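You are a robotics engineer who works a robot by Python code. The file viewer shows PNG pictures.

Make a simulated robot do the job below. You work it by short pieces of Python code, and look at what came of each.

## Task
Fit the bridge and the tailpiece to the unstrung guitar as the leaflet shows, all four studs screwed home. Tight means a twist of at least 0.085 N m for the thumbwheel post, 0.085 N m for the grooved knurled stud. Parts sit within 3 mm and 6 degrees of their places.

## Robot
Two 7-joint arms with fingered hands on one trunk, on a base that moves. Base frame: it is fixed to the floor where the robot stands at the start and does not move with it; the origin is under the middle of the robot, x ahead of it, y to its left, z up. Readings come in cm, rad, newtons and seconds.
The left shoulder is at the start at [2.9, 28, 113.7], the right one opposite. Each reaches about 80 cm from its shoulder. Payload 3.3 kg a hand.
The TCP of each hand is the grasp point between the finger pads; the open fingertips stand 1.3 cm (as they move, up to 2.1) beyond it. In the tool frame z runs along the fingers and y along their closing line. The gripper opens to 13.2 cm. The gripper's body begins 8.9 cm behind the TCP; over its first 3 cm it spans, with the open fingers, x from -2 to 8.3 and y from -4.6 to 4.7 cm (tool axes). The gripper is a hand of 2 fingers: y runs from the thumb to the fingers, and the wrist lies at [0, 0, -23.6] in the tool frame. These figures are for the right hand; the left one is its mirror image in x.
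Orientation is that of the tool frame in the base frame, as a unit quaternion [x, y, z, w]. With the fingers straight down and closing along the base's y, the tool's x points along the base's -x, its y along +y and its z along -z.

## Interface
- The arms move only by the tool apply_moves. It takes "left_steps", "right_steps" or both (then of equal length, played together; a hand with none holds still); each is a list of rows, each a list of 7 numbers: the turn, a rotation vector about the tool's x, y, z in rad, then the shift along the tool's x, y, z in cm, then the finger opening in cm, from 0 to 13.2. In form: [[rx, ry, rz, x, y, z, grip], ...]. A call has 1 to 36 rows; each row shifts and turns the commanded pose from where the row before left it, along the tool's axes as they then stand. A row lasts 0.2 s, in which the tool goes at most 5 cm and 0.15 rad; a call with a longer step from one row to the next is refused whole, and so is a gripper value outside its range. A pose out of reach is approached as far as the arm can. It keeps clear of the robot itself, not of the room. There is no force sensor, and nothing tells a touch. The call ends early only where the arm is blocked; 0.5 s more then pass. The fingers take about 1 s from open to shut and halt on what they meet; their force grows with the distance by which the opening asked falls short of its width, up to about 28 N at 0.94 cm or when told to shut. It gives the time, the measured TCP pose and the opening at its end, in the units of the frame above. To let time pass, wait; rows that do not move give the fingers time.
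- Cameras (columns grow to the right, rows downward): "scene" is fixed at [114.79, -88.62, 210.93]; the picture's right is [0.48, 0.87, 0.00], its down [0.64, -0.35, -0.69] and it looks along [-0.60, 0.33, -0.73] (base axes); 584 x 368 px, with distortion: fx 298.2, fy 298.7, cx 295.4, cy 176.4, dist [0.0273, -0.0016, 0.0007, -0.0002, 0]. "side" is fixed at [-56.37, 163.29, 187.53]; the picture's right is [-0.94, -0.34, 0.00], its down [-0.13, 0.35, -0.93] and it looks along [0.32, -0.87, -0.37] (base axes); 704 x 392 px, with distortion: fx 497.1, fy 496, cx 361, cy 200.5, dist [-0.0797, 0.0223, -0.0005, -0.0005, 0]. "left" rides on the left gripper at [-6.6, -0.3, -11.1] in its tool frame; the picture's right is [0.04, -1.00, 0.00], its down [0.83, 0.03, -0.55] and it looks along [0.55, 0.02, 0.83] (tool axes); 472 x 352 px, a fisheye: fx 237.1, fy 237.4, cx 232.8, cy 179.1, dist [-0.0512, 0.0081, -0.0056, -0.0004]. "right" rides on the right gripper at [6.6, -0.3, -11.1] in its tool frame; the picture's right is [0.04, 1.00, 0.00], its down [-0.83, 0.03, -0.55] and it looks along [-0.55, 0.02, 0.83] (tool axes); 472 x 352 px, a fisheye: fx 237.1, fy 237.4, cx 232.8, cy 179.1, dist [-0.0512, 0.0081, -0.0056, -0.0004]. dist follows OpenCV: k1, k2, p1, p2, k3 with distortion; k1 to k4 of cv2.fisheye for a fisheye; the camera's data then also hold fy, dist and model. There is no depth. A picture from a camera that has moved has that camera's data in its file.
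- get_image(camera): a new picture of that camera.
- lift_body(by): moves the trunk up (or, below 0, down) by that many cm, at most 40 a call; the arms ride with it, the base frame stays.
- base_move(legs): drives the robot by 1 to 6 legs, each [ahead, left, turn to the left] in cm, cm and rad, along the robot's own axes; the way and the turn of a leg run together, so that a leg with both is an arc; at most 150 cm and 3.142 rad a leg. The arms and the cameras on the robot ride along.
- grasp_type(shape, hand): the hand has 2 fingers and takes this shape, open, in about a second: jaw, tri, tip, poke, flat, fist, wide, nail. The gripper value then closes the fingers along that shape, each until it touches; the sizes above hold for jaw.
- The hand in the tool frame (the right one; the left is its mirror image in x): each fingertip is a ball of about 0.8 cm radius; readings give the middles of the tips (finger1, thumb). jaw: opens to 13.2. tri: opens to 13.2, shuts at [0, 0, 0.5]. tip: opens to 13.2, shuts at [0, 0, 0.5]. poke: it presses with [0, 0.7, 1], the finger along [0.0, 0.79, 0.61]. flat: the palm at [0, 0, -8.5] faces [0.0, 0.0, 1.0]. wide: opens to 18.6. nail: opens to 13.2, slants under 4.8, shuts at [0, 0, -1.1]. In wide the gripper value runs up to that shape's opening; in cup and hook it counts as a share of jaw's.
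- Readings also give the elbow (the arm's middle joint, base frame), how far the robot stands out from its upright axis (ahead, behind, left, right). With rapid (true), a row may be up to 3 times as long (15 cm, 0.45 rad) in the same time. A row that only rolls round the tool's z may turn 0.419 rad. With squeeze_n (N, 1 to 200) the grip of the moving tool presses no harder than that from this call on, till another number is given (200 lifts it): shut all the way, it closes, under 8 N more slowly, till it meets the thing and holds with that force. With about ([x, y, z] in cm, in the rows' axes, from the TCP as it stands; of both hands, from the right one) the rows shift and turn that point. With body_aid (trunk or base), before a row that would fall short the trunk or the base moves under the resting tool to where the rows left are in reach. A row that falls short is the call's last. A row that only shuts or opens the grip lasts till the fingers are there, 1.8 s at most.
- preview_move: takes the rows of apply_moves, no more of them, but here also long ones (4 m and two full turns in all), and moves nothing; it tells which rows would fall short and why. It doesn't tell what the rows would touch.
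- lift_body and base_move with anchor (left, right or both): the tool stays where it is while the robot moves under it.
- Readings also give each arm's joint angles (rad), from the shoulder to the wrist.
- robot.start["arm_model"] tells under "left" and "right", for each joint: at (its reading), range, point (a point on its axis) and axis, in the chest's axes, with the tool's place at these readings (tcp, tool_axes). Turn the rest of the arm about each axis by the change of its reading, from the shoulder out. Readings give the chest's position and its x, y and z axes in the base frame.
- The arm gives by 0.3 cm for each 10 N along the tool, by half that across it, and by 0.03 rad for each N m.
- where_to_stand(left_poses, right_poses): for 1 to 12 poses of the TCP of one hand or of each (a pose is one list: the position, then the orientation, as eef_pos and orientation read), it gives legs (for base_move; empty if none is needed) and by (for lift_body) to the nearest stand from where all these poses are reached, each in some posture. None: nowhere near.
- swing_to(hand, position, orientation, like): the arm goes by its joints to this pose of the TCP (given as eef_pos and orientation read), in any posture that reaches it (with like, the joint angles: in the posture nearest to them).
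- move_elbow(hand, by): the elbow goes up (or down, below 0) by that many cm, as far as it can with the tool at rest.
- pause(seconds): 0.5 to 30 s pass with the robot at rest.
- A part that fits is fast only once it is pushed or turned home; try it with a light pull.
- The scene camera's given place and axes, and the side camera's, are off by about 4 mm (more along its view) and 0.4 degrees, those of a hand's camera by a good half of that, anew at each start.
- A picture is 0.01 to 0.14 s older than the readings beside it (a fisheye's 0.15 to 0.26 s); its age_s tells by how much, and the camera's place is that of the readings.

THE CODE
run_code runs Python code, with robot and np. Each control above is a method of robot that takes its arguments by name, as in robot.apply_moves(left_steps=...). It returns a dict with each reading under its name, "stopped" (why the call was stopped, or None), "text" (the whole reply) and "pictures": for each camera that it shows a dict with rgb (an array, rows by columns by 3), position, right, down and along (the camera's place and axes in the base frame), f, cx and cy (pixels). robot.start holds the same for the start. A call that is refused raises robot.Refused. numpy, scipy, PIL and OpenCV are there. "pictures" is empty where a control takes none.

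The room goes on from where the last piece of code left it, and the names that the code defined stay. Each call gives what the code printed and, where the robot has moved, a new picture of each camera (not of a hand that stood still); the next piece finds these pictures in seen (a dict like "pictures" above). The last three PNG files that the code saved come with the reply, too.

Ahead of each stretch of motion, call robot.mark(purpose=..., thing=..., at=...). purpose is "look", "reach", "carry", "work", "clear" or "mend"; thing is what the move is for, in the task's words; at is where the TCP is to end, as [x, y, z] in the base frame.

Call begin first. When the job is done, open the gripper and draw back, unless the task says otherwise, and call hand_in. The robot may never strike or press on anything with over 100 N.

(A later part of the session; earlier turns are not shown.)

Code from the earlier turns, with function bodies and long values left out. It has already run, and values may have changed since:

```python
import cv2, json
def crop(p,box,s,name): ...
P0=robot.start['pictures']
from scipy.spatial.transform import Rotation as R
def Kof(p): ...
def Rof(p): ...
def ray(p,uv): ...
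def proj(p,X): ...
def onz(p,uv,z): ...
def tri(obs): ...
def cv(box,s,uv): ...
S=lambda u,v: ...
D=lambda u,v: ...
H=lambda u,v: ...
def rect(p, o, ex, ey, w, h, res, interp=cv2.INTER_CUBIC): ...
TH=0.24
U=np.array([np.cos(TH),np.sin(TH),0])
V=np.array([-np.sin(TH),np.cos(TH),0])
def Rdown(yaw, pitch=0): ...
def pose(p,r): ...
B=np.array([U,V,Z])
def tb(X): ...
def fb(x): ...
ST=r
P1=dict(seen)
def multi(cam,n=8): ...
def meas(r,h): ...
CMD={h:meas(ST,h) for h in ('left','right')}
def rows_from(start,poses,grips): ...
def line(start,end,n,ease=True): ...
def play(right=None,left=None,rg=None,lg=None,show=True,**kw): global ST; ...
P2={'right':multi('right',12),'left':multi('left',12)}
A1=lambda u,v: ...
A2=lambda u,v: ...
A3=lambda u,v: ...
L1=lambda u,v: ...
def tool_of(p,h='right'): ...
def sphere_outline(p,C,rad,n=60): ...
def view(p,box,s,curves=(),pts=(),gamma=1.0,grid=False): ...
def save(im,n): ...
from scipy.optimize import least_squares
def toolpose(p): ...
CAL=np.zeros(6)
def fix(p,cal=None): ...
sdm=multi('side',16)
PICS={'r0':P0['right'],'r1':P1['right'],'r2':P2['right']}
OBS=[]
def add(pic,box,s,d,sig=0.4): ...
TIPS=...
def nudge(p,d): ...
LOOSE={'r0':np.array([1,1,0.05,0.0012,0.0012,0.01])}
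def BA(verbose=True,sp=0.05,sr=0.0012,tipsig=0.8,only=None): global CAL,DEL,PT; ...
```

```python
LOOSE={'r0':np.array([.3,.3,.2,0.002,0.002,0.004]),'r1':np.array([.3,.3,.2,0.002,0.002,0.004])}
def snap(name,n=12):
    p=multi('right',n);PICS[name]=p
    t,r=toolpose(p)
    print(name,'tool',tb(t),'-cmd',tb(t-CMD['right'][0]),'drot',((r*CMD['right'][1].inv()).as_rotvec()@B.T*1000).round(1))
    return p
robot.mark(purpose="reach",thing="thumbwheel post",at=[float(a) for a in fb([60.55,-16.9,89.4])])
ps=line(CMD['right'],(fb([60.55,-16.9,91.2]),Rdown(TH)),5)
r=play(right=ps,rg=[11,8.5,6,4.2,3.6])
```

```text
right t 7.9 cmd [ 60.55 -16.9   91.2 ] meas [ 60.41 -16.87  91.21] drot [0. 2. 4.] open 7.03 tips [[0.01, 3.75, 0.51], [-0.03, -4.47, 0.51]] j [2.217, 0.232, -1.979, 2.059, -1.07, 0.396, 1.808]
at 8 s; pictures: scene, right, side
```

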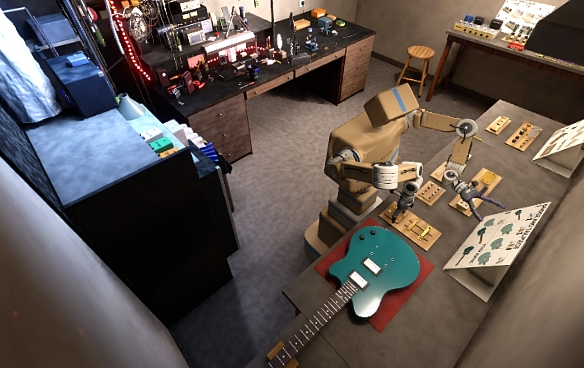

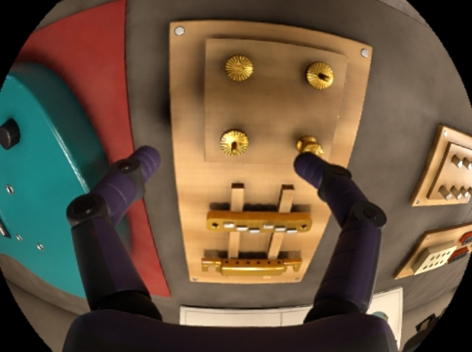

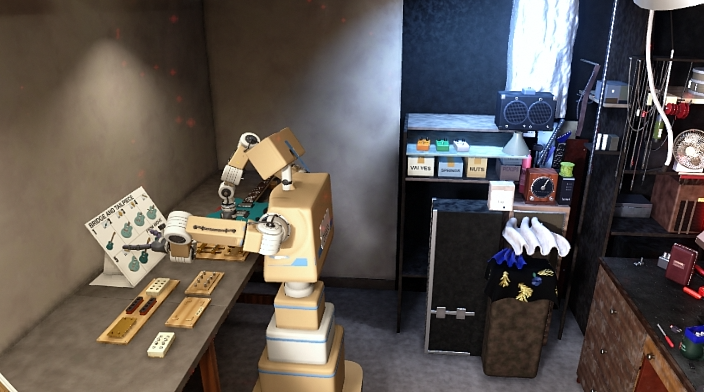

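```python
p=snap('r3')
q=fix(p);t,r_=q['_tool']
cs=[sphere_outline(q,t+r_.apply(x),0.8) for x in ST['right_fingertips']]
save(view(p,(160,100,320,220),7,cs,gamma=.7),'a.png')
save(view(p,(130,0,380,200),4.5),'b.png')
```

```text
r3 tool [ 60.52 -16.87  91.22] -cmd [-0.03  0.03  0.02] drot [0.6 1.4 2.7]
at 8 s; pictures: a.png, b.png
```

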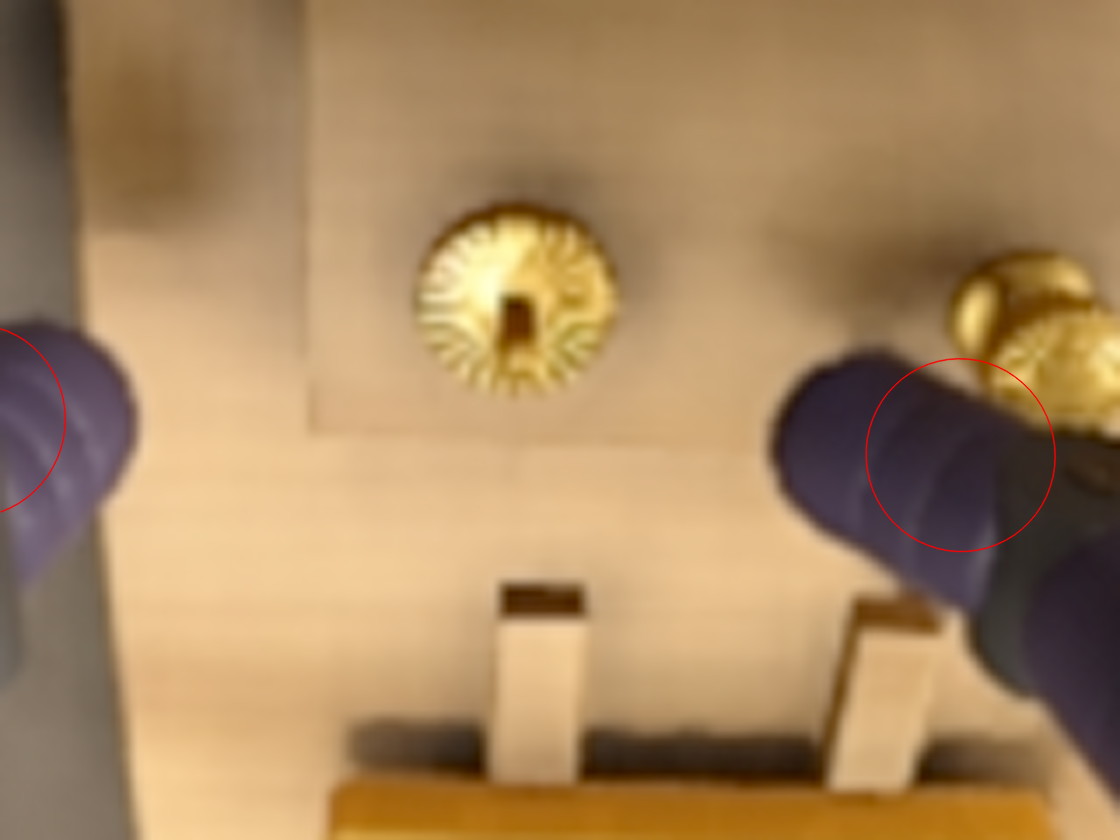

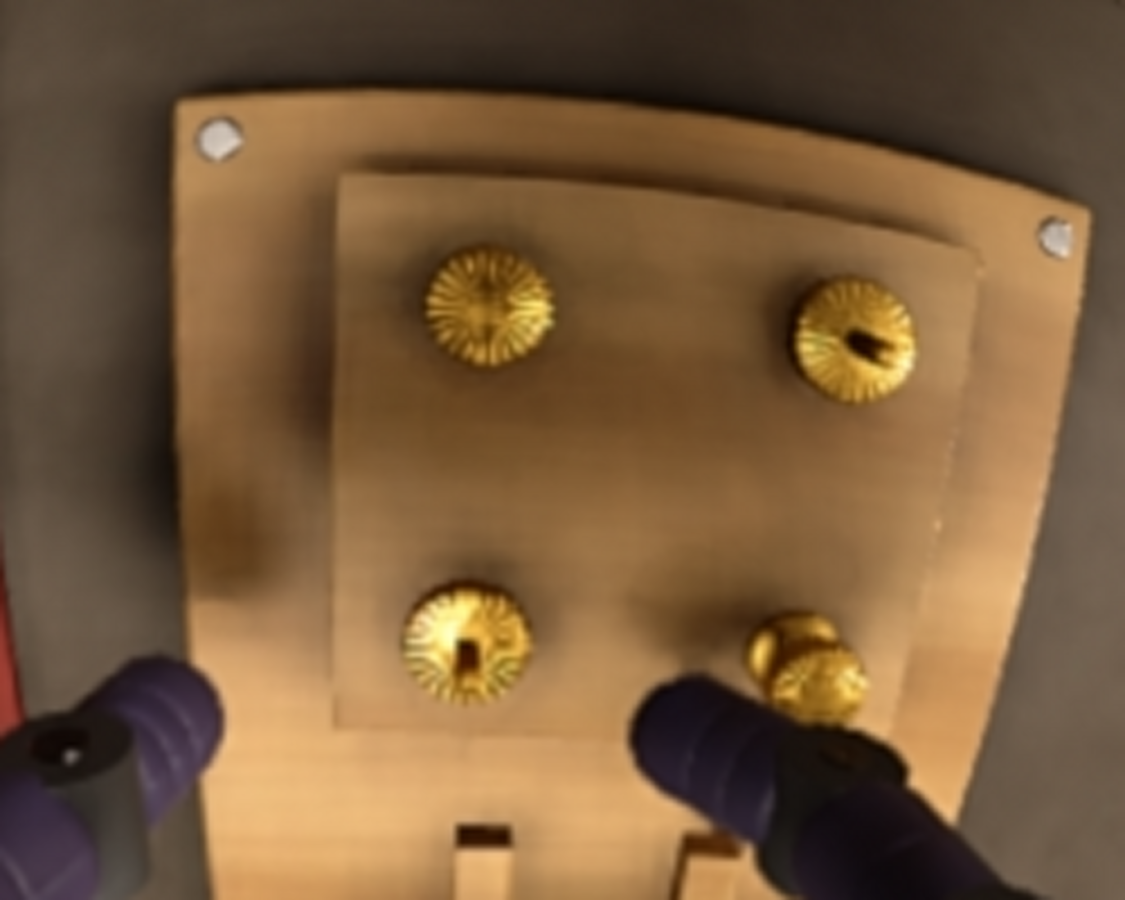

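```python
add('r3',(130,0),4.5,{'scr_nr':(220,139),'scr_nl':(1056,238),'blk_nr':(342,174),'blk_nl':(983,251),'blk_fr':(335,725),'stud_nr':(490,306),'post_nl':(855,341),'tray_nr':(176,101),'tray_nl':(1092,211)})
add('r3',(160,100),7,{'post_fr':(516,305)})
save(view(PICS['r3'],(190,170,330,295),8),'a.png')
save(view(PICS['r3'],(0,110,70,265),7),'b.png')
BA()
```

```text
cost 16.2 cal [-0.09  0.04  0.  ] [ 0.27 -0.72  0.31] sd [0.06 0.07 0.07] [3.24 3.36 2.96]
r0 d [0.17 0.01 0.14] [ 0.01 -0.53  1.66] rms 0.16 max 0.44
r1 d [-0.64 -0.19  0.13] [-0.04  0.23 -4.18] rms 0.18 max 0.56
r2 d [ 0.   -0.03 -0.06] [-0.14 -0.07  0.03] rms 0.15 max 0.4
r3 d [0.01 0.04 0.04] [0.12 0.2  0.25] rms 0.16 max 0.41
tips [ 0.06  0.04 -0.04  0.04]
bh_l [ 67.37 -10.55  88.91] [0.14 0.12 0.21]
bh_r [ 67.42 -17.95  88.87] [0.14 0.07 0.19]
blk_fl [62.05 -9.76 88.04] [0.11 0.14 0.29]
blk_fr [ 62.03 -18.68  88.12] [0.11 0.06 0.19]
blk_nl [53.77 -9.77 88.08] [0.07 0.1  0.19]
blk_nr [ 53.78 -18.68  88.  ] [0.07 0.07 0.19]
k2 [ 57.9  -34.08  92.13] [0.1  0.13 0.15]
pf [ 71.57 -43.18  90.98] [0.2  0.17 0.18]
pn [ 64.22 -43.16  90.97] [0.16 0.17 0.17]
post_fr [ 60.49 -16.76  88.36] [0.09 0.06 0.19]
post_nl [ 55.46 -11.72  88.41] [0.06 0.09 0.2 ]
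scr_fl [78.69 -8.01 87.05] [0.22 0.16 0.22]
scr_fr [ 78.6  -20.58  87.21] [0.22 0.09 0.21]
scr_nl [53.16 -8.01 87.2 ] [0.09 0.16 0.31]
scr_nr [ 53.15 -20.51  87.13] [0.07 0.07 0.19]
sf [ 72.   -38.76  90.92] [0.18 0.14 0.17]
sn [ 63.83 -38.7   90.97] [0.14 0.14 0.16]
stud_fl [ 60.43 -11.75  89.3 ] [0.09 0.1  0.22]
stud_nr [ 55.46 -16.72  89.25] [0.06 0.06 0.2 ]
tray_nl [52.48 -7.28 87.06] [0.1  0.16 0.31]
tray_nr [ 52.49 -21.23  86.92] [0.07 0.09 0.27]
at 8 s; pictures: a.png, b.png
```

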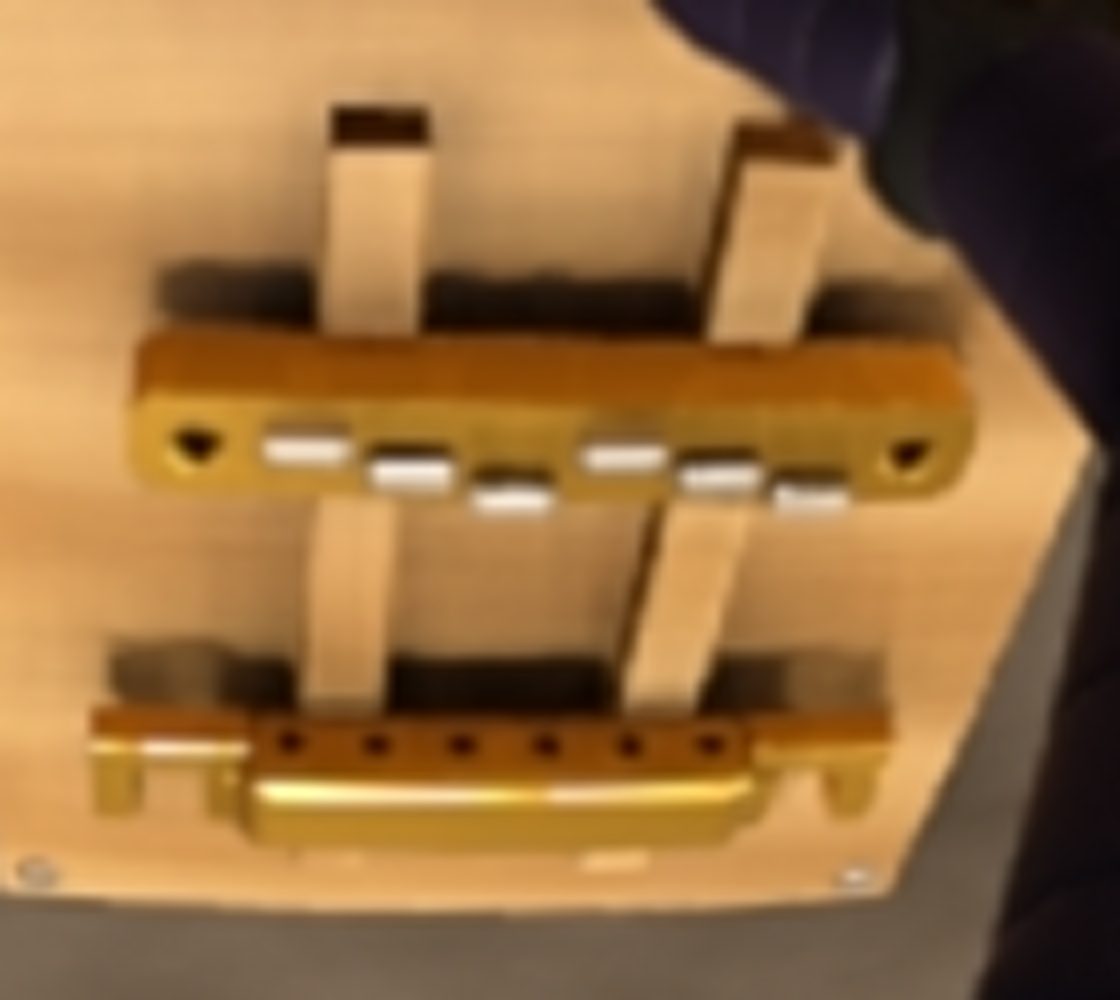

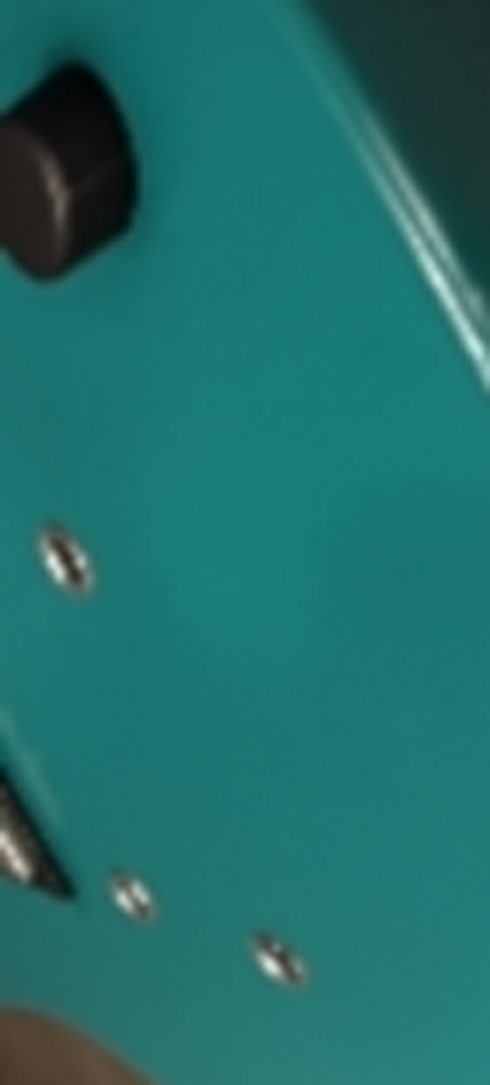

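```python
import time
a=robot.get_image(camera='right')['pictures']['right'];print(a['age_s'],a['position'])
time.sleep(0.5)
b=robot.get_image(camera='right')['pictures']['right'];print(b['age_s'],b['position'])
save(np.hstack([view(a,(110,100,360,260),2.5),view(b,(110,100,360,260),2.5)]),'a.png')
print(robot.preview_move(right_steps=[[0,0,0,0,0,0,3.6]])['text'], tb(CMD['right'][0]))
```

```text
0.225 [ 56.47  -3.86 102.33]
0.225 [ 56.47  -3.86 102.33]
every row is in reach
right fingertips at the last pose, as now bent (base frame): [[62.0, 0.6, 90.7], [63.4, -4.9, 90.7]] [ 60.55 -16.9   91.2 ]
at 8 s; pictures: scene, right, side, a.png
```

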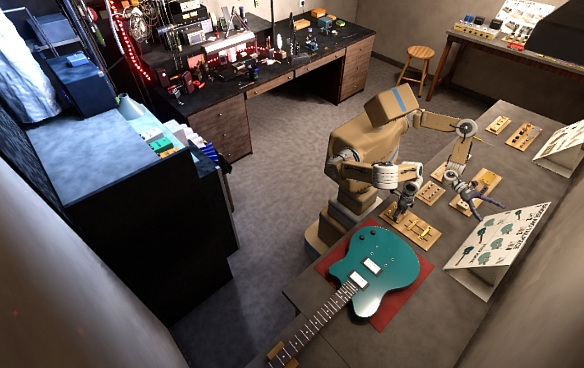

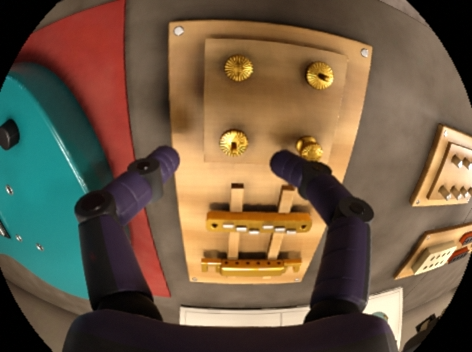

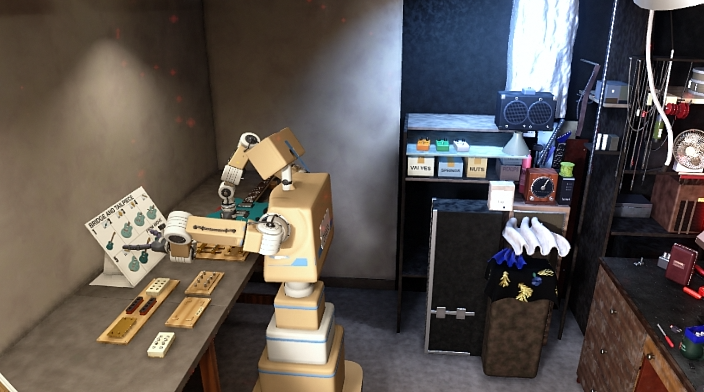

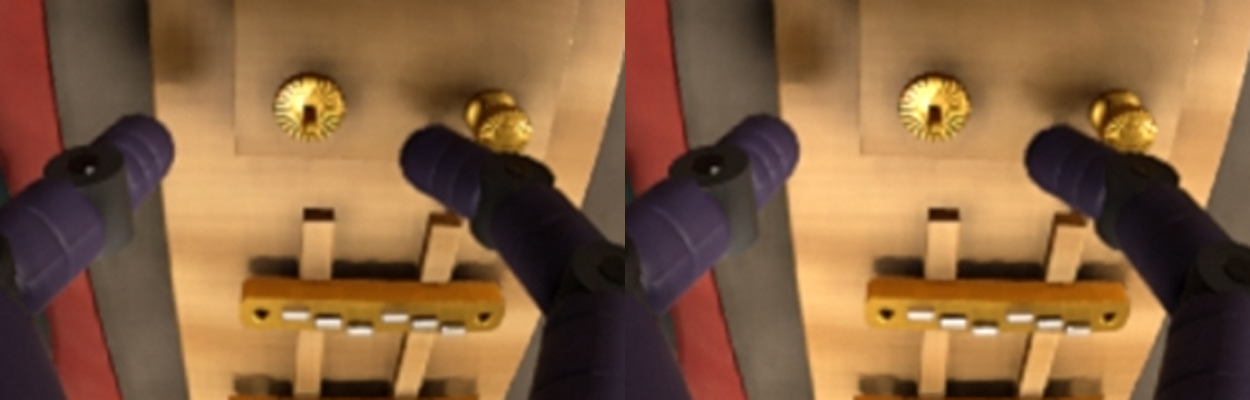

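```python
def rest(s=0.5):
    global ST
    r=robot.pause(seconds=s);ST=r
    p,q=meas(r,'right')
    print('rest t',r['time'],'meas',tb(p),'-cmd',tb(p-CMD['right'][0]),'open',r['right_opening'],'tips',r['right_fingertips'],'j7',r['right_joint angles'][6])
    return r
rest()
p=snap('r4')
q=fix(p);t,r_=q['_tool']
cs=[sphere_outline(q,t+r_.apply(x),0.8) for x in ST['right_fingertips']]
save(view(p,(160,100,320,220),7,cs,gamma=.7),'a.png')
save(view(p,(130,0,380,200),4.5),'b.png')
```

```text
rest t 8.9 meas [ 60.43 -16.87  91.24] -cmd [-0.12  0.03  0.04] open 3.58 tips [[0.01, 2.58, 0.44], [-0.01, -2.66, 0.46]] j7 1.808
r4 tool [ 60.52 -16.87  91.22] -cmd [-0.03  0.03  0.02] drot [0.7 1.4 2.7]
at 9 s; pictures: scene, right, side, a.png, b.png
```

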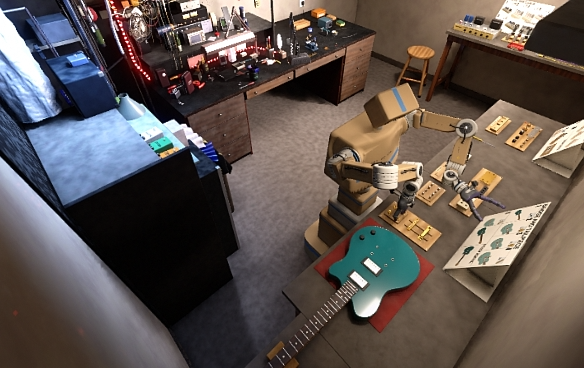

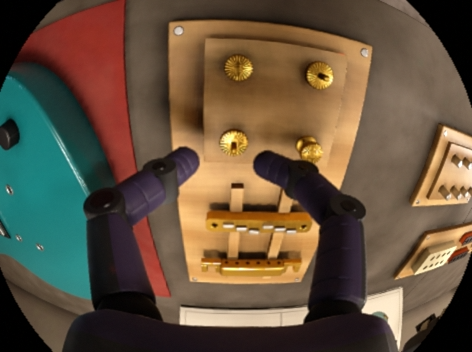

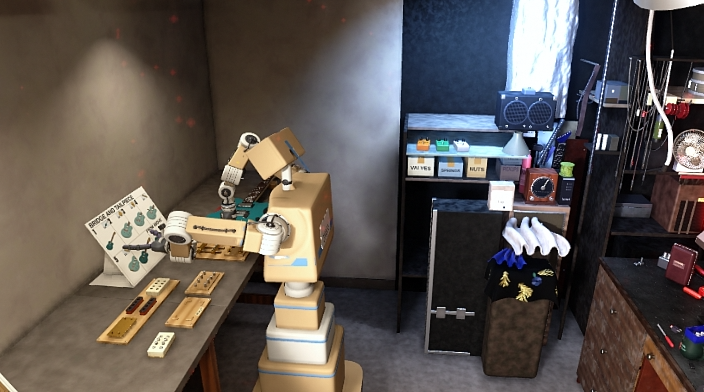

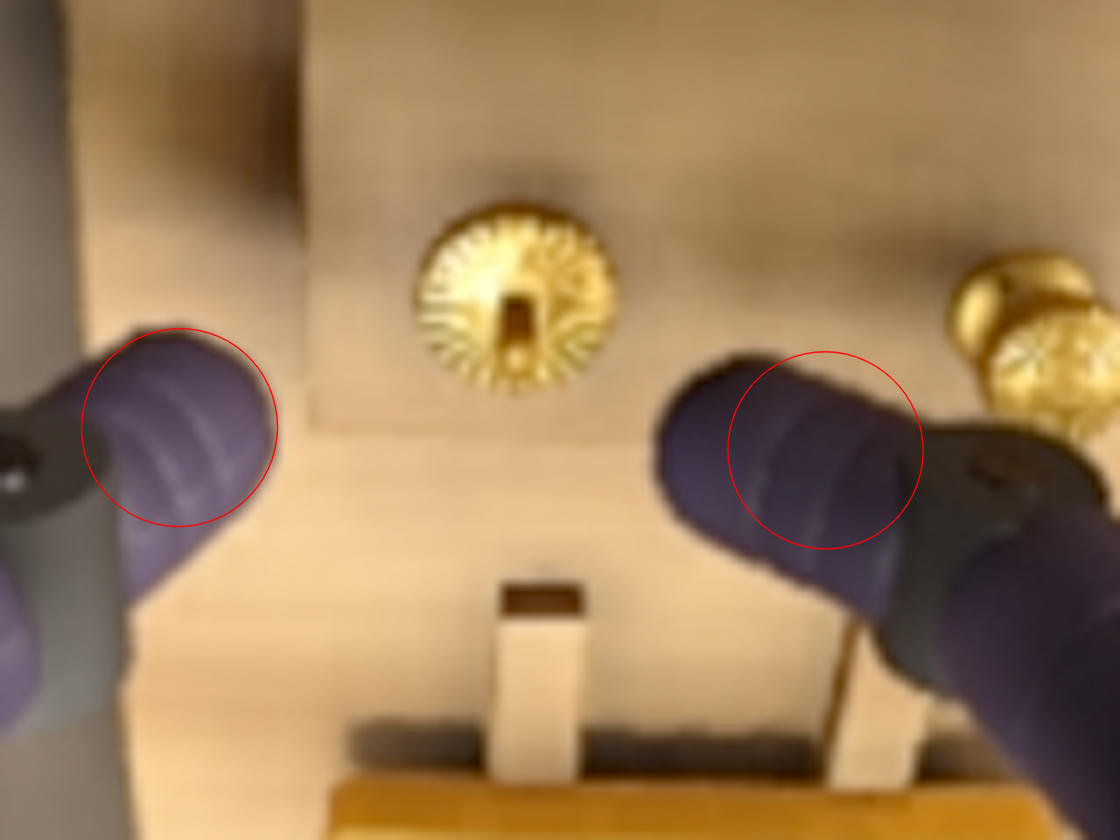

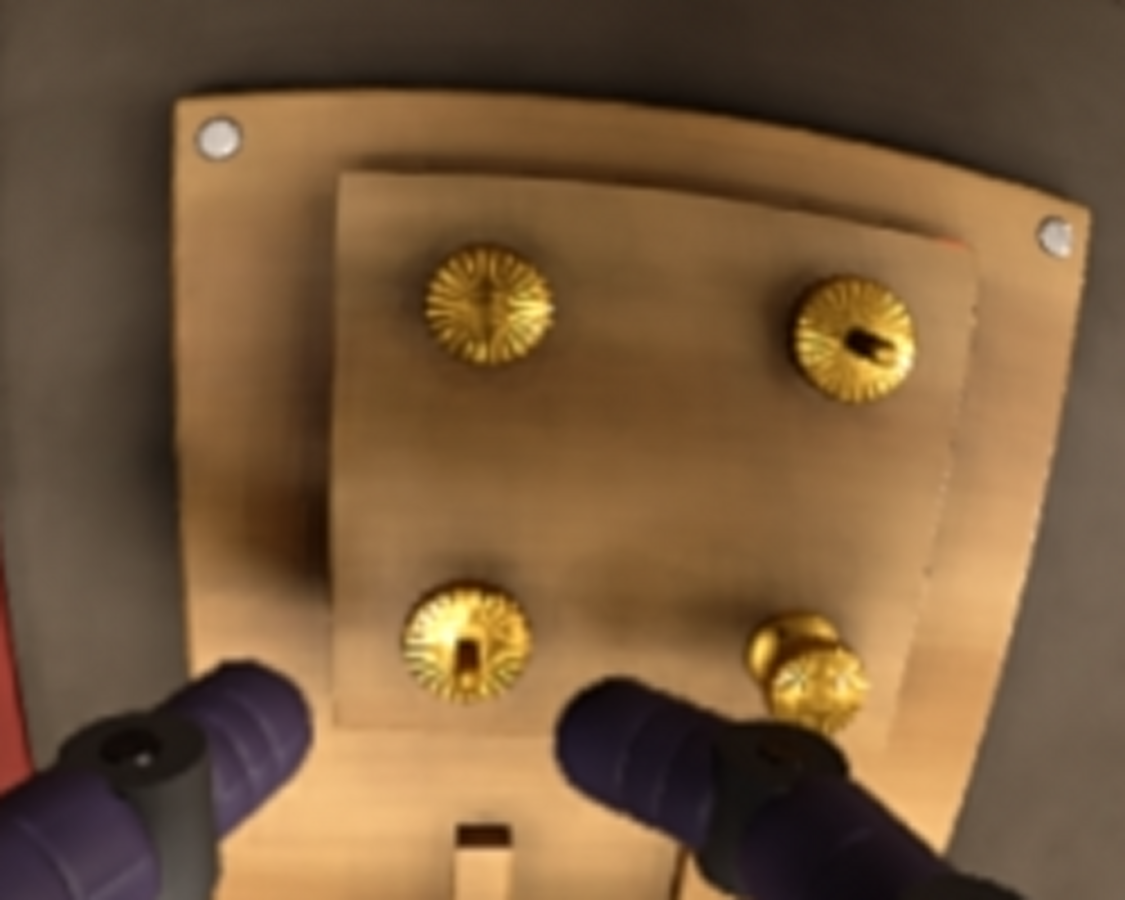

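```python
time.sleep(0.6)
print(robot.preview_move(right_steps=[[0,0,0,0,0,0,3.6]])['text'])
p=multi('right',6)
q=fix(p);t,r_=q['_tool']
cs=[sphere_outline(q,t+r_.apply(x),0.8) for x in ST['right_fingertips']]
save(view(p,(60,100,400,340),3.4,cs,gamma=.5),'a.png')
print(ST['text'])
```

```text
every row is in reach
right fingertips at the last pose, as now bent (base frame): [[62.1, 0.5, 90.7], [63.3, -4.6, 90.7]]
time: 8.9
left_eef_pos: [85.61, 27.83, 101.54]
left_orientation: [0.003, 0.707, -0.005, 0.707]
left_opening: 13.17
left_shape: jaw
left_fingertips: [[-0.03, 7.43, 0.48], [-0.06, -7.5, 0.53]]
left_joint angles: [1.881, 0.253, -2.56, 1.754, 0.702, -1.152, -2.878]
left_elbow: [50.06, 43.2, 118.84]
right_eef_pos: [62.71, -2.02, 91.24]
right_orientation: [-0.121, 0.993, 0.0, -0.001]
right_opening: 3.58
right_shape: jaw
right_fingertips: [[0.01, 2.58, 0.44], [-0.01, -2.66, 0.46]]
right_joint angles: [2.217, 0.232, -1.979, 2.059, -1.07, 0.396, 1.808]
right_elbow: [62.31, -21.5, 129.54]
trunk travel left (down, up): [-41.9, 34.2]
robot x, y, heading: [28.38, 2.96, 0.243]
stands out: [65.1, 29.4, 40.5, 38.8]
chest position: [29.25, 3.28, 113.81]
chest axes: [[0.9695, 0.2404, -0.0481], [-0.2407, 0.9706, -0.0002], [0.0467, 0.0118, 0.9988]]
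at 9 s; pictures: scene, side, a.png
```

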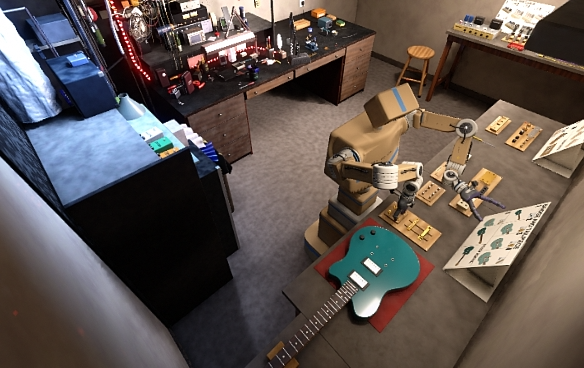

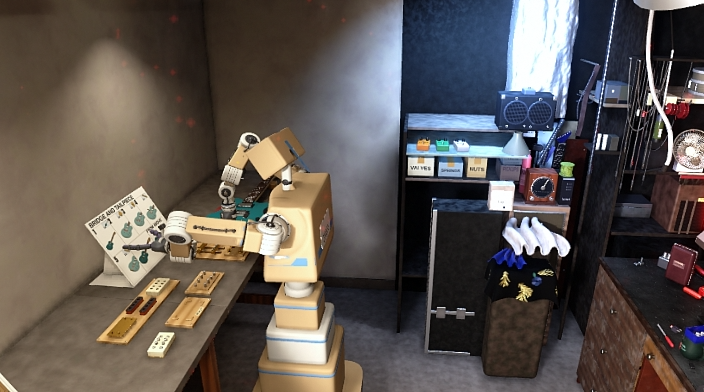

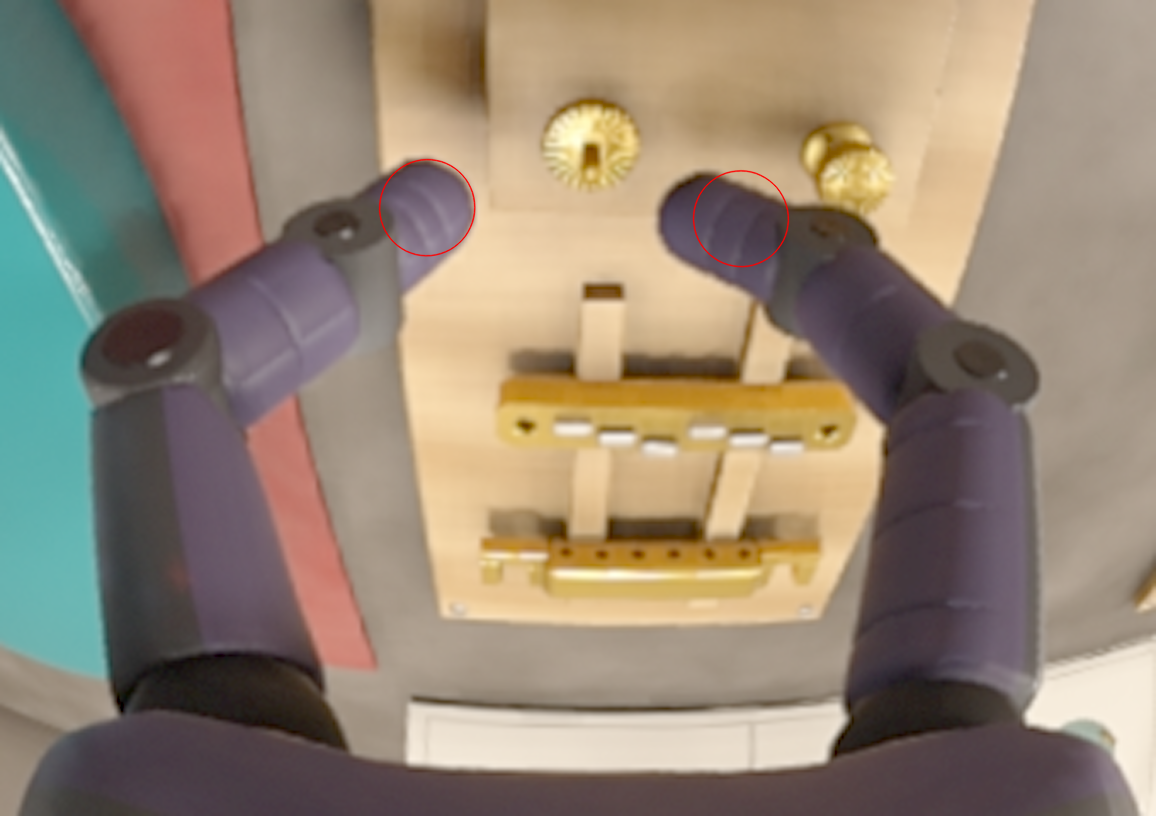

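```python
ps=line(CMD['right'],(fb([60.52,-16.80,89.4]),Rdown(TH)),4)
r=play(right=ps)
rest()
p=snap('r5')
q=fix(p);t,r_=q['_tool']
cs=[sphere_outline(q,t+r_.apply(x),0.8) for x in ST['right_fingertips']]
save(view(p,(160,100,320,220),7,cs,gamma=.7),'a.png')
save(view(p,(130,0,380,200),4.5),'b.png')
```

```text
right t 10.0 cmd [ 60.52 -16.8   89.4 ] meas [ 60.42 -16.66  89.47] drot [-0. -2.  4.] open 3.51 tips [[0.09, 2.58, 0.51], [-0.02, -2.58, 0.45]] j [2.169, 0.218, -1.997, 2.058, -1.061, 0.342, 1.812]
rest t 10.5 meas [ 60.4  -16.66  89.47] -cmd [-0.12  0.14  0.07] open 3.52 tips [[0.09, 2.58, 0.51], [-0.02, -2.58, 0.45]] j7 1.813
r5 tool [ 60.43 -16.69  89.38] -cmd [-0.09  0.11 -0.02] drot [0.4 0.7 1.8]
at 11 s; pictures: scene, right, side, a.png, b.png
```

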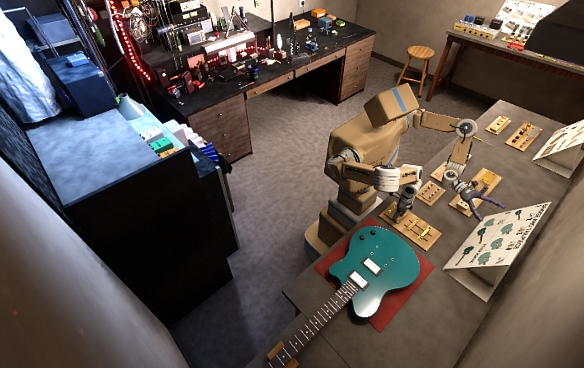

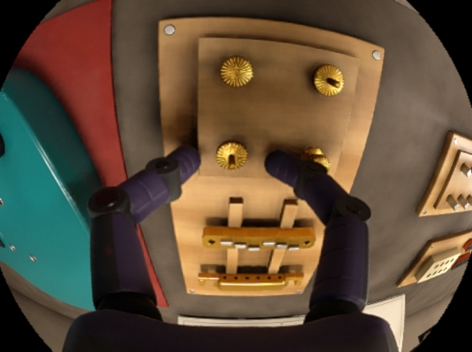

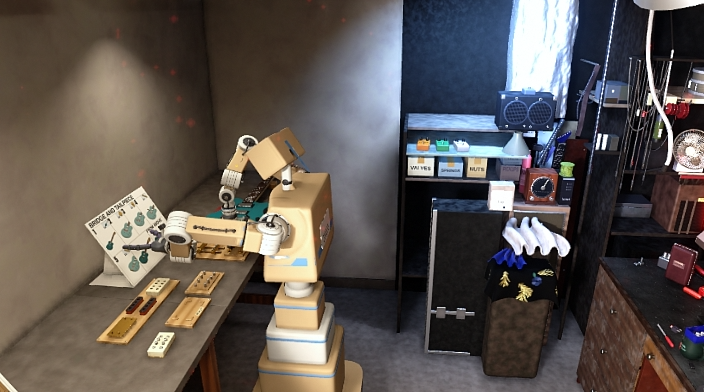

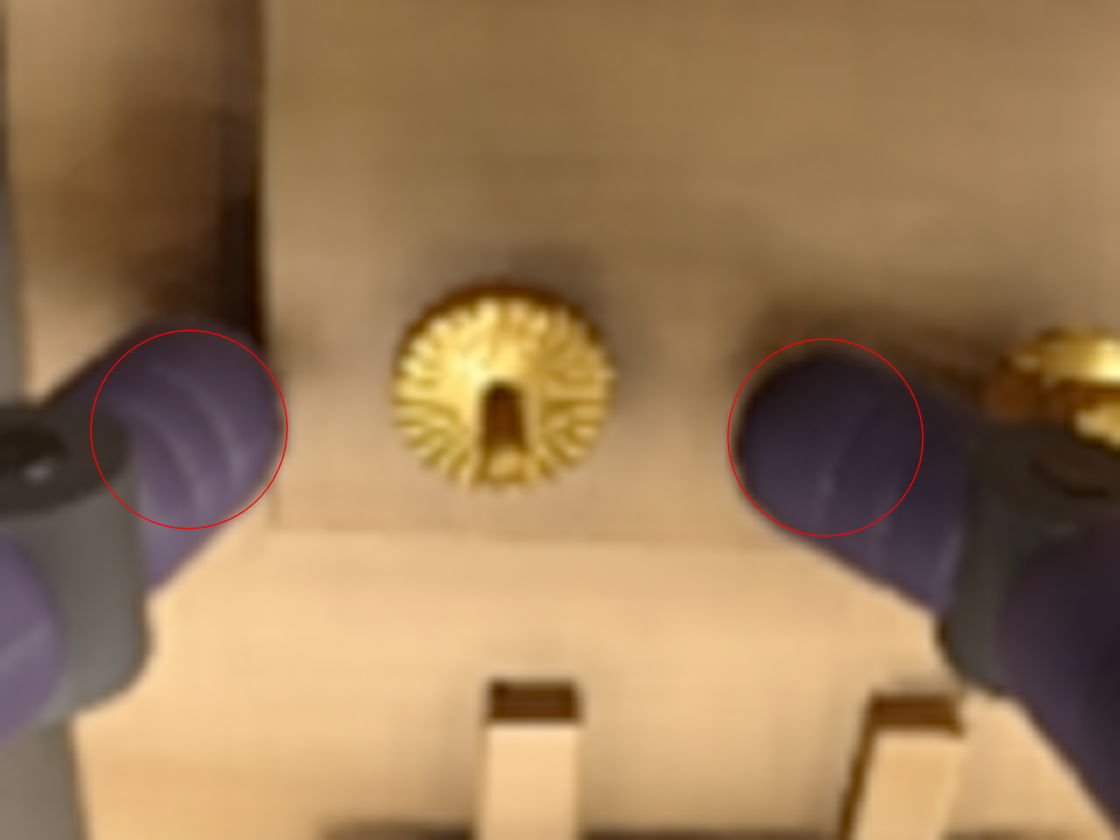

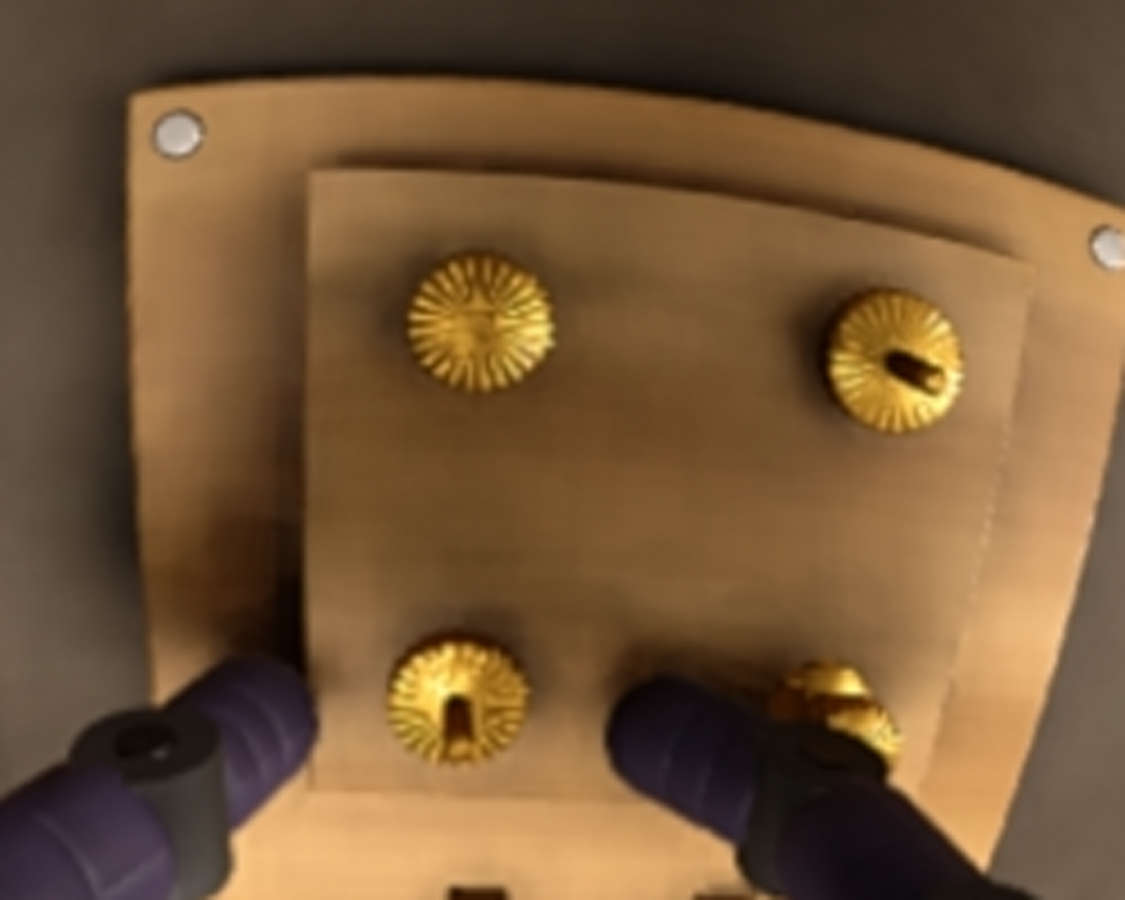

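```python
del PICS['r4']
add('r5',(130,0),4.5,{'scr_nr':(178,133),'scr_nl':(1110,246),'blk_nr':(311,171),'blk_nl':(1035,264),'blk_fr':(311,789),'stud_nr':(481,322),'post_nl':(896,361),'tray_nr':(129,97)})
add('r5',(160,100),7,{'post_fr':(503,394)})
add('r3',(190,170),8,{'bh_r':(196,446),'bh_l':(906,457),'scr_fr':(36,873),'scr_fl':(856,878)})
add('r3',(0,110),7,{'sn':(66,559),'pf':(132,896),'sf':(278,960)},0.3)
LOOSE={'r0':np.array([.3,.3,.2,0.002,0.002,0.004]),'r1':np.array([1,.5,.2,0.003,0.003,0.01]),'r2':np.array([.08,.08,.08,.0015,.0015,.0015])}
TIPS+= [([-0.0,-2.62,0.47],cv((160,100),7,(182,421))),([0.03,2.58,0.48],cv((160,100),7,(832,446)))]
BA()
def inTool(name,x):
    t,r=toolpose(nudge(PICS[name],DEL.get(name,np.zeros(6))));return r.inv().apply(fb(x)-t)
print(inTool('r5',PT['post_fr']))
def circ(c,rad,n=60,rot=None):
    t=np.linspace(0,2*np.pi,n);return np.array(c)+rad*np.c_[np.cos(t),np.sin(t),0*t]
def cam(name): return fix(nudge(PICS[name],DEL.get(name,np.zeros(6))))
q=cam('r5');c=PT['post_fr']
cs=[proj(q,fb(circ(c,0.9))),(proj(q,fb(circ(c-[0,0,.35],0.9))),(0,255,255)),proj(q,fb(circ(c,0.2))),proj(q,fb(circ(c+[0,0,1.1],0.2)))]
save(np.hstack([view(q,(210,135,255,180),12,cs),view(q,(210,135,255,180),12)]),'a.png')
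```

```text
cost 20.7 cal [-0.11  0.02  0.03] [ 0.61 -0.93  0.43] sd [0.05 0.06 0.06] [3.27 3.32 2.9 ]
r0 d [0.1  0.01 0.1 ] [ 0.11 -0.25  0.96] rms 0.16 max 0.46
r1 d [-0.71 -0.21  0.1 ] [ 0.21 -0.38 -4.66] rms 0.2 max 0.56
r2 d [-0.04 -0.05 -0.11] [ 0.23  0.16 -0.41] rms 0.17 max 0.43
r3 d [-0.04  0.03  0.01] [-0.17 -0.12  0.44] rms 0.16 max 0.47
r5 d [ 0.06 -0.01  0.02] [-0.03  0.15 -0.19] rms 0.19 max 0.51
tips [ 0.02 -0.12  0.36 -0.06  0.4   0.48 -0.69 -0.25]
bh_l [ 67.37 -10.61  88.84] [0.12 0.1  0.16]
bh_r [ 67.39 -17.98  88.82] [0.13 0.06 0.15]
blk_fl [62.03 -9.78 87.96] [0.1  0.13 0.28]
blk_fr [ 62.   -18.72  88.07] [0.1  0.05 0.16]
blk_nl [53.75 -9.79 88.02] [0.06 0.09 0.17]
blk_nr [ 53.76 -18.71  87.93] [0.05 0.05 0.18]
k2 [ 57.87 -34.12  92.04] [0.1  0.12 0.14]
pf [ 71.57 -43.24  90.86] [0.18 0.15 0.16]
pn [ 64.2  -43.21  90.87] [0.15 0.16 0.16]
post_fr [ 60.47 -16.77  88.27] [0.08 0.05 0.17]
post_nl [ 55.43 -11.74  88.35] [0.05 0.08 0.18]
scr_fl [78.67 -8.03 87.  ] [0.2  0.15 0.18]
scr_fr [ 78.65 -20.62  87.05] [0.2  0.08 0.17]
scr_nl [53.13 -8.02 87.11] [0.07 0.13 0.23]
scr_nr [ 53.12 -20.54  87.03] [0.06 0.06 0.17]
sf [ 71.99 -38.79  90.84] [0.17 0.13 0.15]
sn [ 63.81 -38.76  90.84] [0.13 0.13 0.14]
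stud_fl [ 60.41 -11.77  89.22] [0.08 0.09 0.21]
stud_nr [ 55.43 -16.74  89.16] [0.05 0.05 0.18]
tray_nl [52.46 -7.31 87.01] [0.09 0.16 0.3 ]
tray_nr [ 52.49 -21.26  86.81] [0.06 0.08 0.24]
[ 0.01 -0.07  1.13]
at 11 s; pictures: a.png
```

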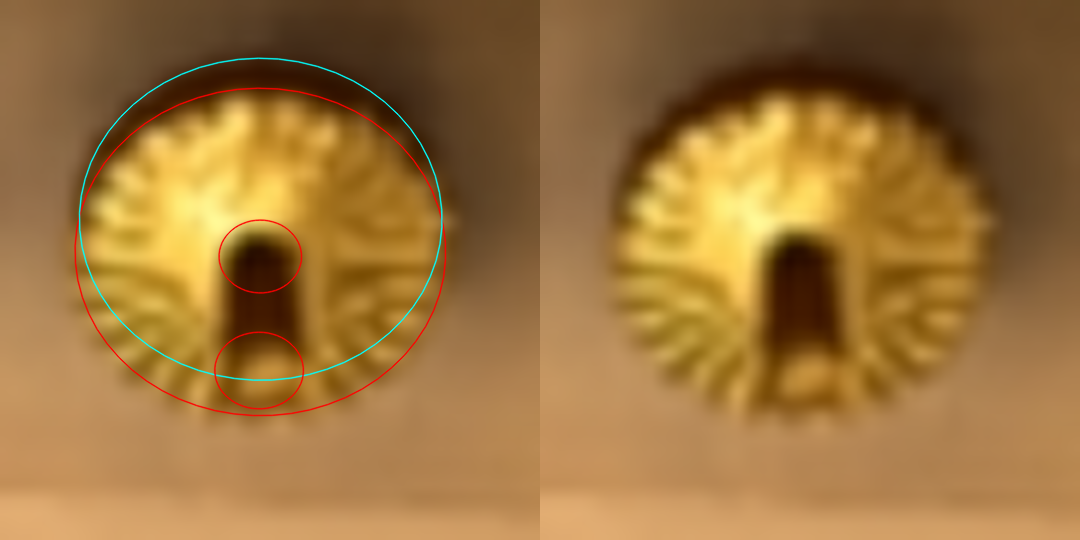

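```python
tgt=(fb([60.51,-16.87,89.6]),Rdown(TH))
ps=line(CMD['right'],tgt,2)+[tgt]*6
r=play(right=ps,rg=[3.0,2.5,2.0,1.6,1.2,0.85,0.5,0.0],squeeze_n=18)
rest(0.6)
p=snap('g1')
q=fix(p);t,r_=q['_tool']
cs=[sphere_outline(q,t+r_.apply(x),0.8) for x in ST['right_fingertips']]
save(np.hstack([view(p,(195,125,270,200),8,cs,gamma=.7),view(p,(195,125,270,200),8,gamma=.7)]),'a.png')
```

```text
right t 13.0 cmd [ 60.51 -16.87  89.6 ] meas [ 60.32 -16.72  89.72] drot [0. 0. 4.] open 0.81 tips [[-0.03, 1.03, 0.48], [-0.05, -0.88, 0.35]] j [2.176, 0.225, -1.993, 2.065, -1.063, 0.347, 1.813]
rest t 13.6 meas [ 60.32 -16.73  89.72] -cmd [-0.19  0.14  0.12] open 0.81 tips [[-0.03, 1.03, 0.48], [-0.05, -0.88, 0.35]] j7 1.813
g1 tool [ 60.45 -16.74  89.84] -cmd [-0.06  0.13  0.24] drot [ 3.4 -0.5  0.8]
at 14 s; pictures: scene, right, side, a.png
```

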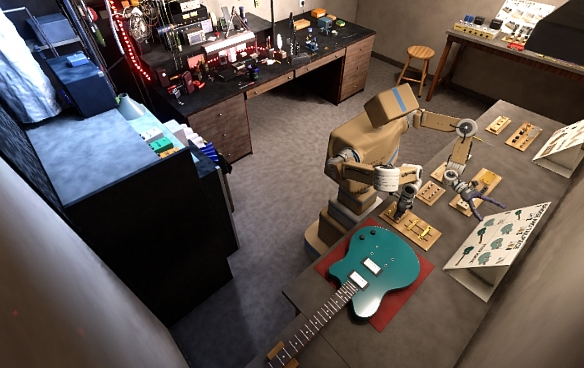

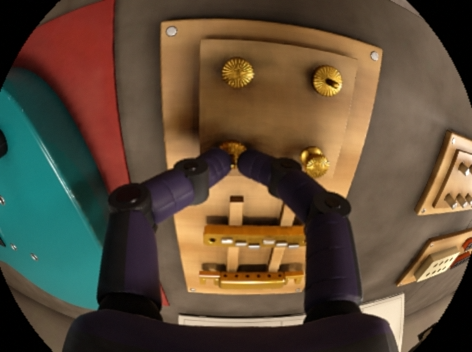

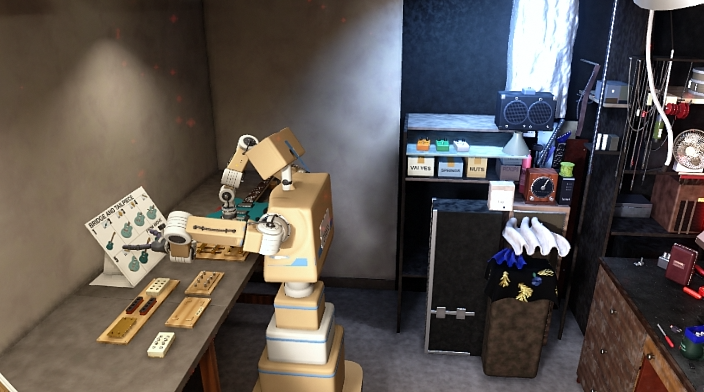

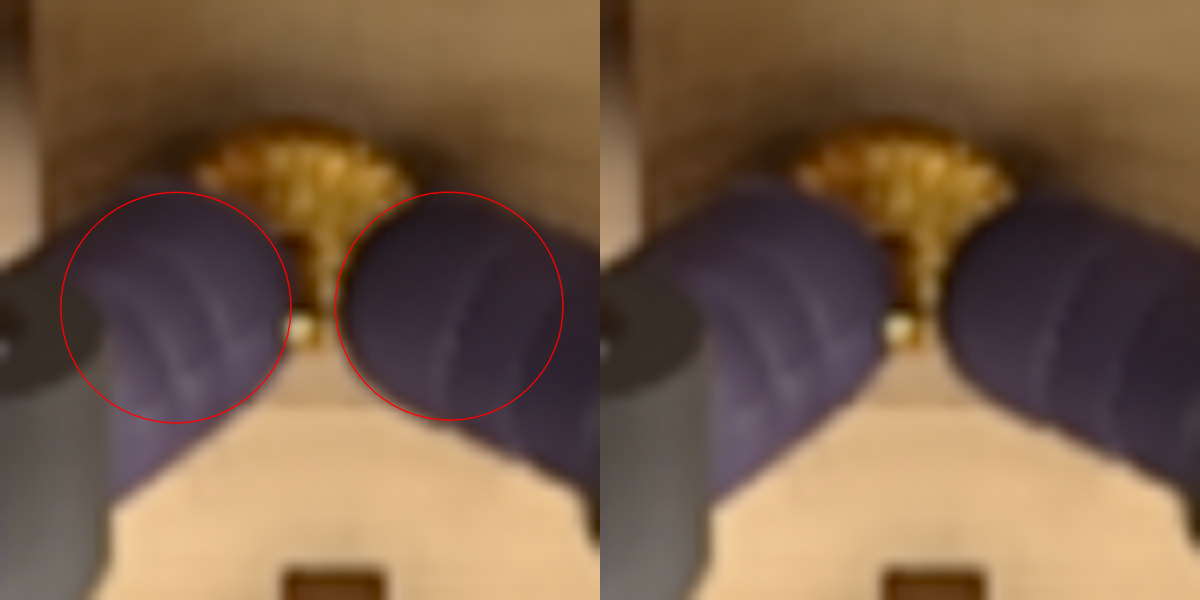

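```python
def track(src,dst,names,w=7,guess=None):
    # refine matches by warping a small patch on the horizontal plane through each point
    out={}
    qs=cam(src) if isinstance(src,str) else src; qd=fix(PICS[dst]) if guess is None else guess
    for n in names:
        c=PT[n];res=40;hw=0.6
        o=fb(c+[hw,hw,0]);o2=fb(c+[hw+.5,hw+.5,0])
        A=cv2.cvtColor(rect(qs,o,-V,-U,2*hw,2*hw,res),cv2.COLOR_RGB2GRAY).astype(np.float32)
        Bm=cv2.cvtColor(rect(qd,o2,-V,-U,2*hw+1,2*hw+1,res),cv2.COLOR_RGB2GRAY).astype(np.float32)
        m=cv2.matchTemplate(Bm,A,cv2.TM_CCOEFF_NORMED);_,mx,_,l=cv2.minMaxLoc(m)
        d=np.array([-(l[1]/res-.5),-(l[0]/res-.5),0])
        out[n]=(proj(qd,fb(c+d)),mx,d)
    return out
tr_=track('r5','g1',['scr_nr','scr_nl','blk_nr','stud_nr','post_nl','tray_nr','bh_r','bh_l','scr_fr','scr_fl','blk_fr'])
for n,(uv,m,d) in tr_.items():
    print(n,uv,round(m,2),d)
    if m>0.85: OBS.append(('g1',n,uv,0.4))
BA(only=['post_fr'])
print(inTool('g1',PT['post_fr']))
q=cam('g1');c=PT['post_fr']
cs=[proj(q,fb(circ(c,0.9))),(proj(q,fb(circ(c-[0,0,.3],0.9))),(0,255,255)),proj(q,fb(circ(c,0.2))),proj(q,fb(circ(c+[0,0,1.1],0.2)))]
save(np.hstack([view(q,(210,135,255,180),12,cs,gamma=.7),view(q,(210,135,255,180),12,gamma=.7)]),'a.png')
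save(view(q,(90,120,370,300),4,gamma=.5),'b.png')
```

```text
scr_nr [171.22  30.75] 0.96 [ 0.05 -0.    0.  ]
scr_nl [374.53  55.22] 0.97 [0.05 0.15 0.  ]
blk_nr [200.31  39.65] 0.98 [ 0.08 -0.    0.  ]
stud_nr [237.19  72.26] 0.84 [0.08 0.03 0.  ]
post_nl [327.42  80.53] 0.97 [0.08 0.1  0.  ]
tray_nr [160.56  21.91] 1.0 [ 0.03 -0.    0.  ]
bh_r [212.04 240.14] 0.97 [ 0.25 -0.    0.  ]
bh_l [298.48 242.74] 0.26 [ 0.5 -0.5  0. ]
scr_fr [192.48 290.24] 0.84 [ 0.5  -0.05  0.  ]
scr_fl [298.65 286.1 ] 0.75 [-0.45 -0.    0.  ]
blk_fr [207.4  173.91] 0.91 [0.15 0.45 0.  ]
cost 108.4 cal [-0.11  0.02  0.03] [ 1.   -1.2   0.29] sd [0.05 0.06 0.06] [3.26 3.31 2.9 ]
r0 d [0.16 0.03 0.08] [ 0.13 -0.23  1.53] rms 0.16 max 0.42
r1 d [-0.71 -0.17  0.08] [-0.03 -0.44 -4.06] rms 0.19 max 0.55
r2 d [-0.02 -0.02 -0.08] [0.16 0.22 0.17] rms 0.22 max 0.83
r3 d [-0.02  0.06  0.04] [-0.23 -0.14  1.05] rms 0.32 max 1.48
r5 d [0.08 0.02 0.05] [-0.28  0.38  0.99] rms 0.51 max 1.84
g1 d [-0.05 -0.08 -0.07] [ 0.43 -0.27 -2.23] rms 1.16 max 3.95
tips [ 0.01 -0.1   0.35 -0.08  0.41  0.49 -0.68 -0.25]
post_fr [ 60.48 -16.74  88.33] [0.08 0.05 0.16]
[-0.07  0.07  1.44]
at 14 s; pictures: a.png, b.png
```

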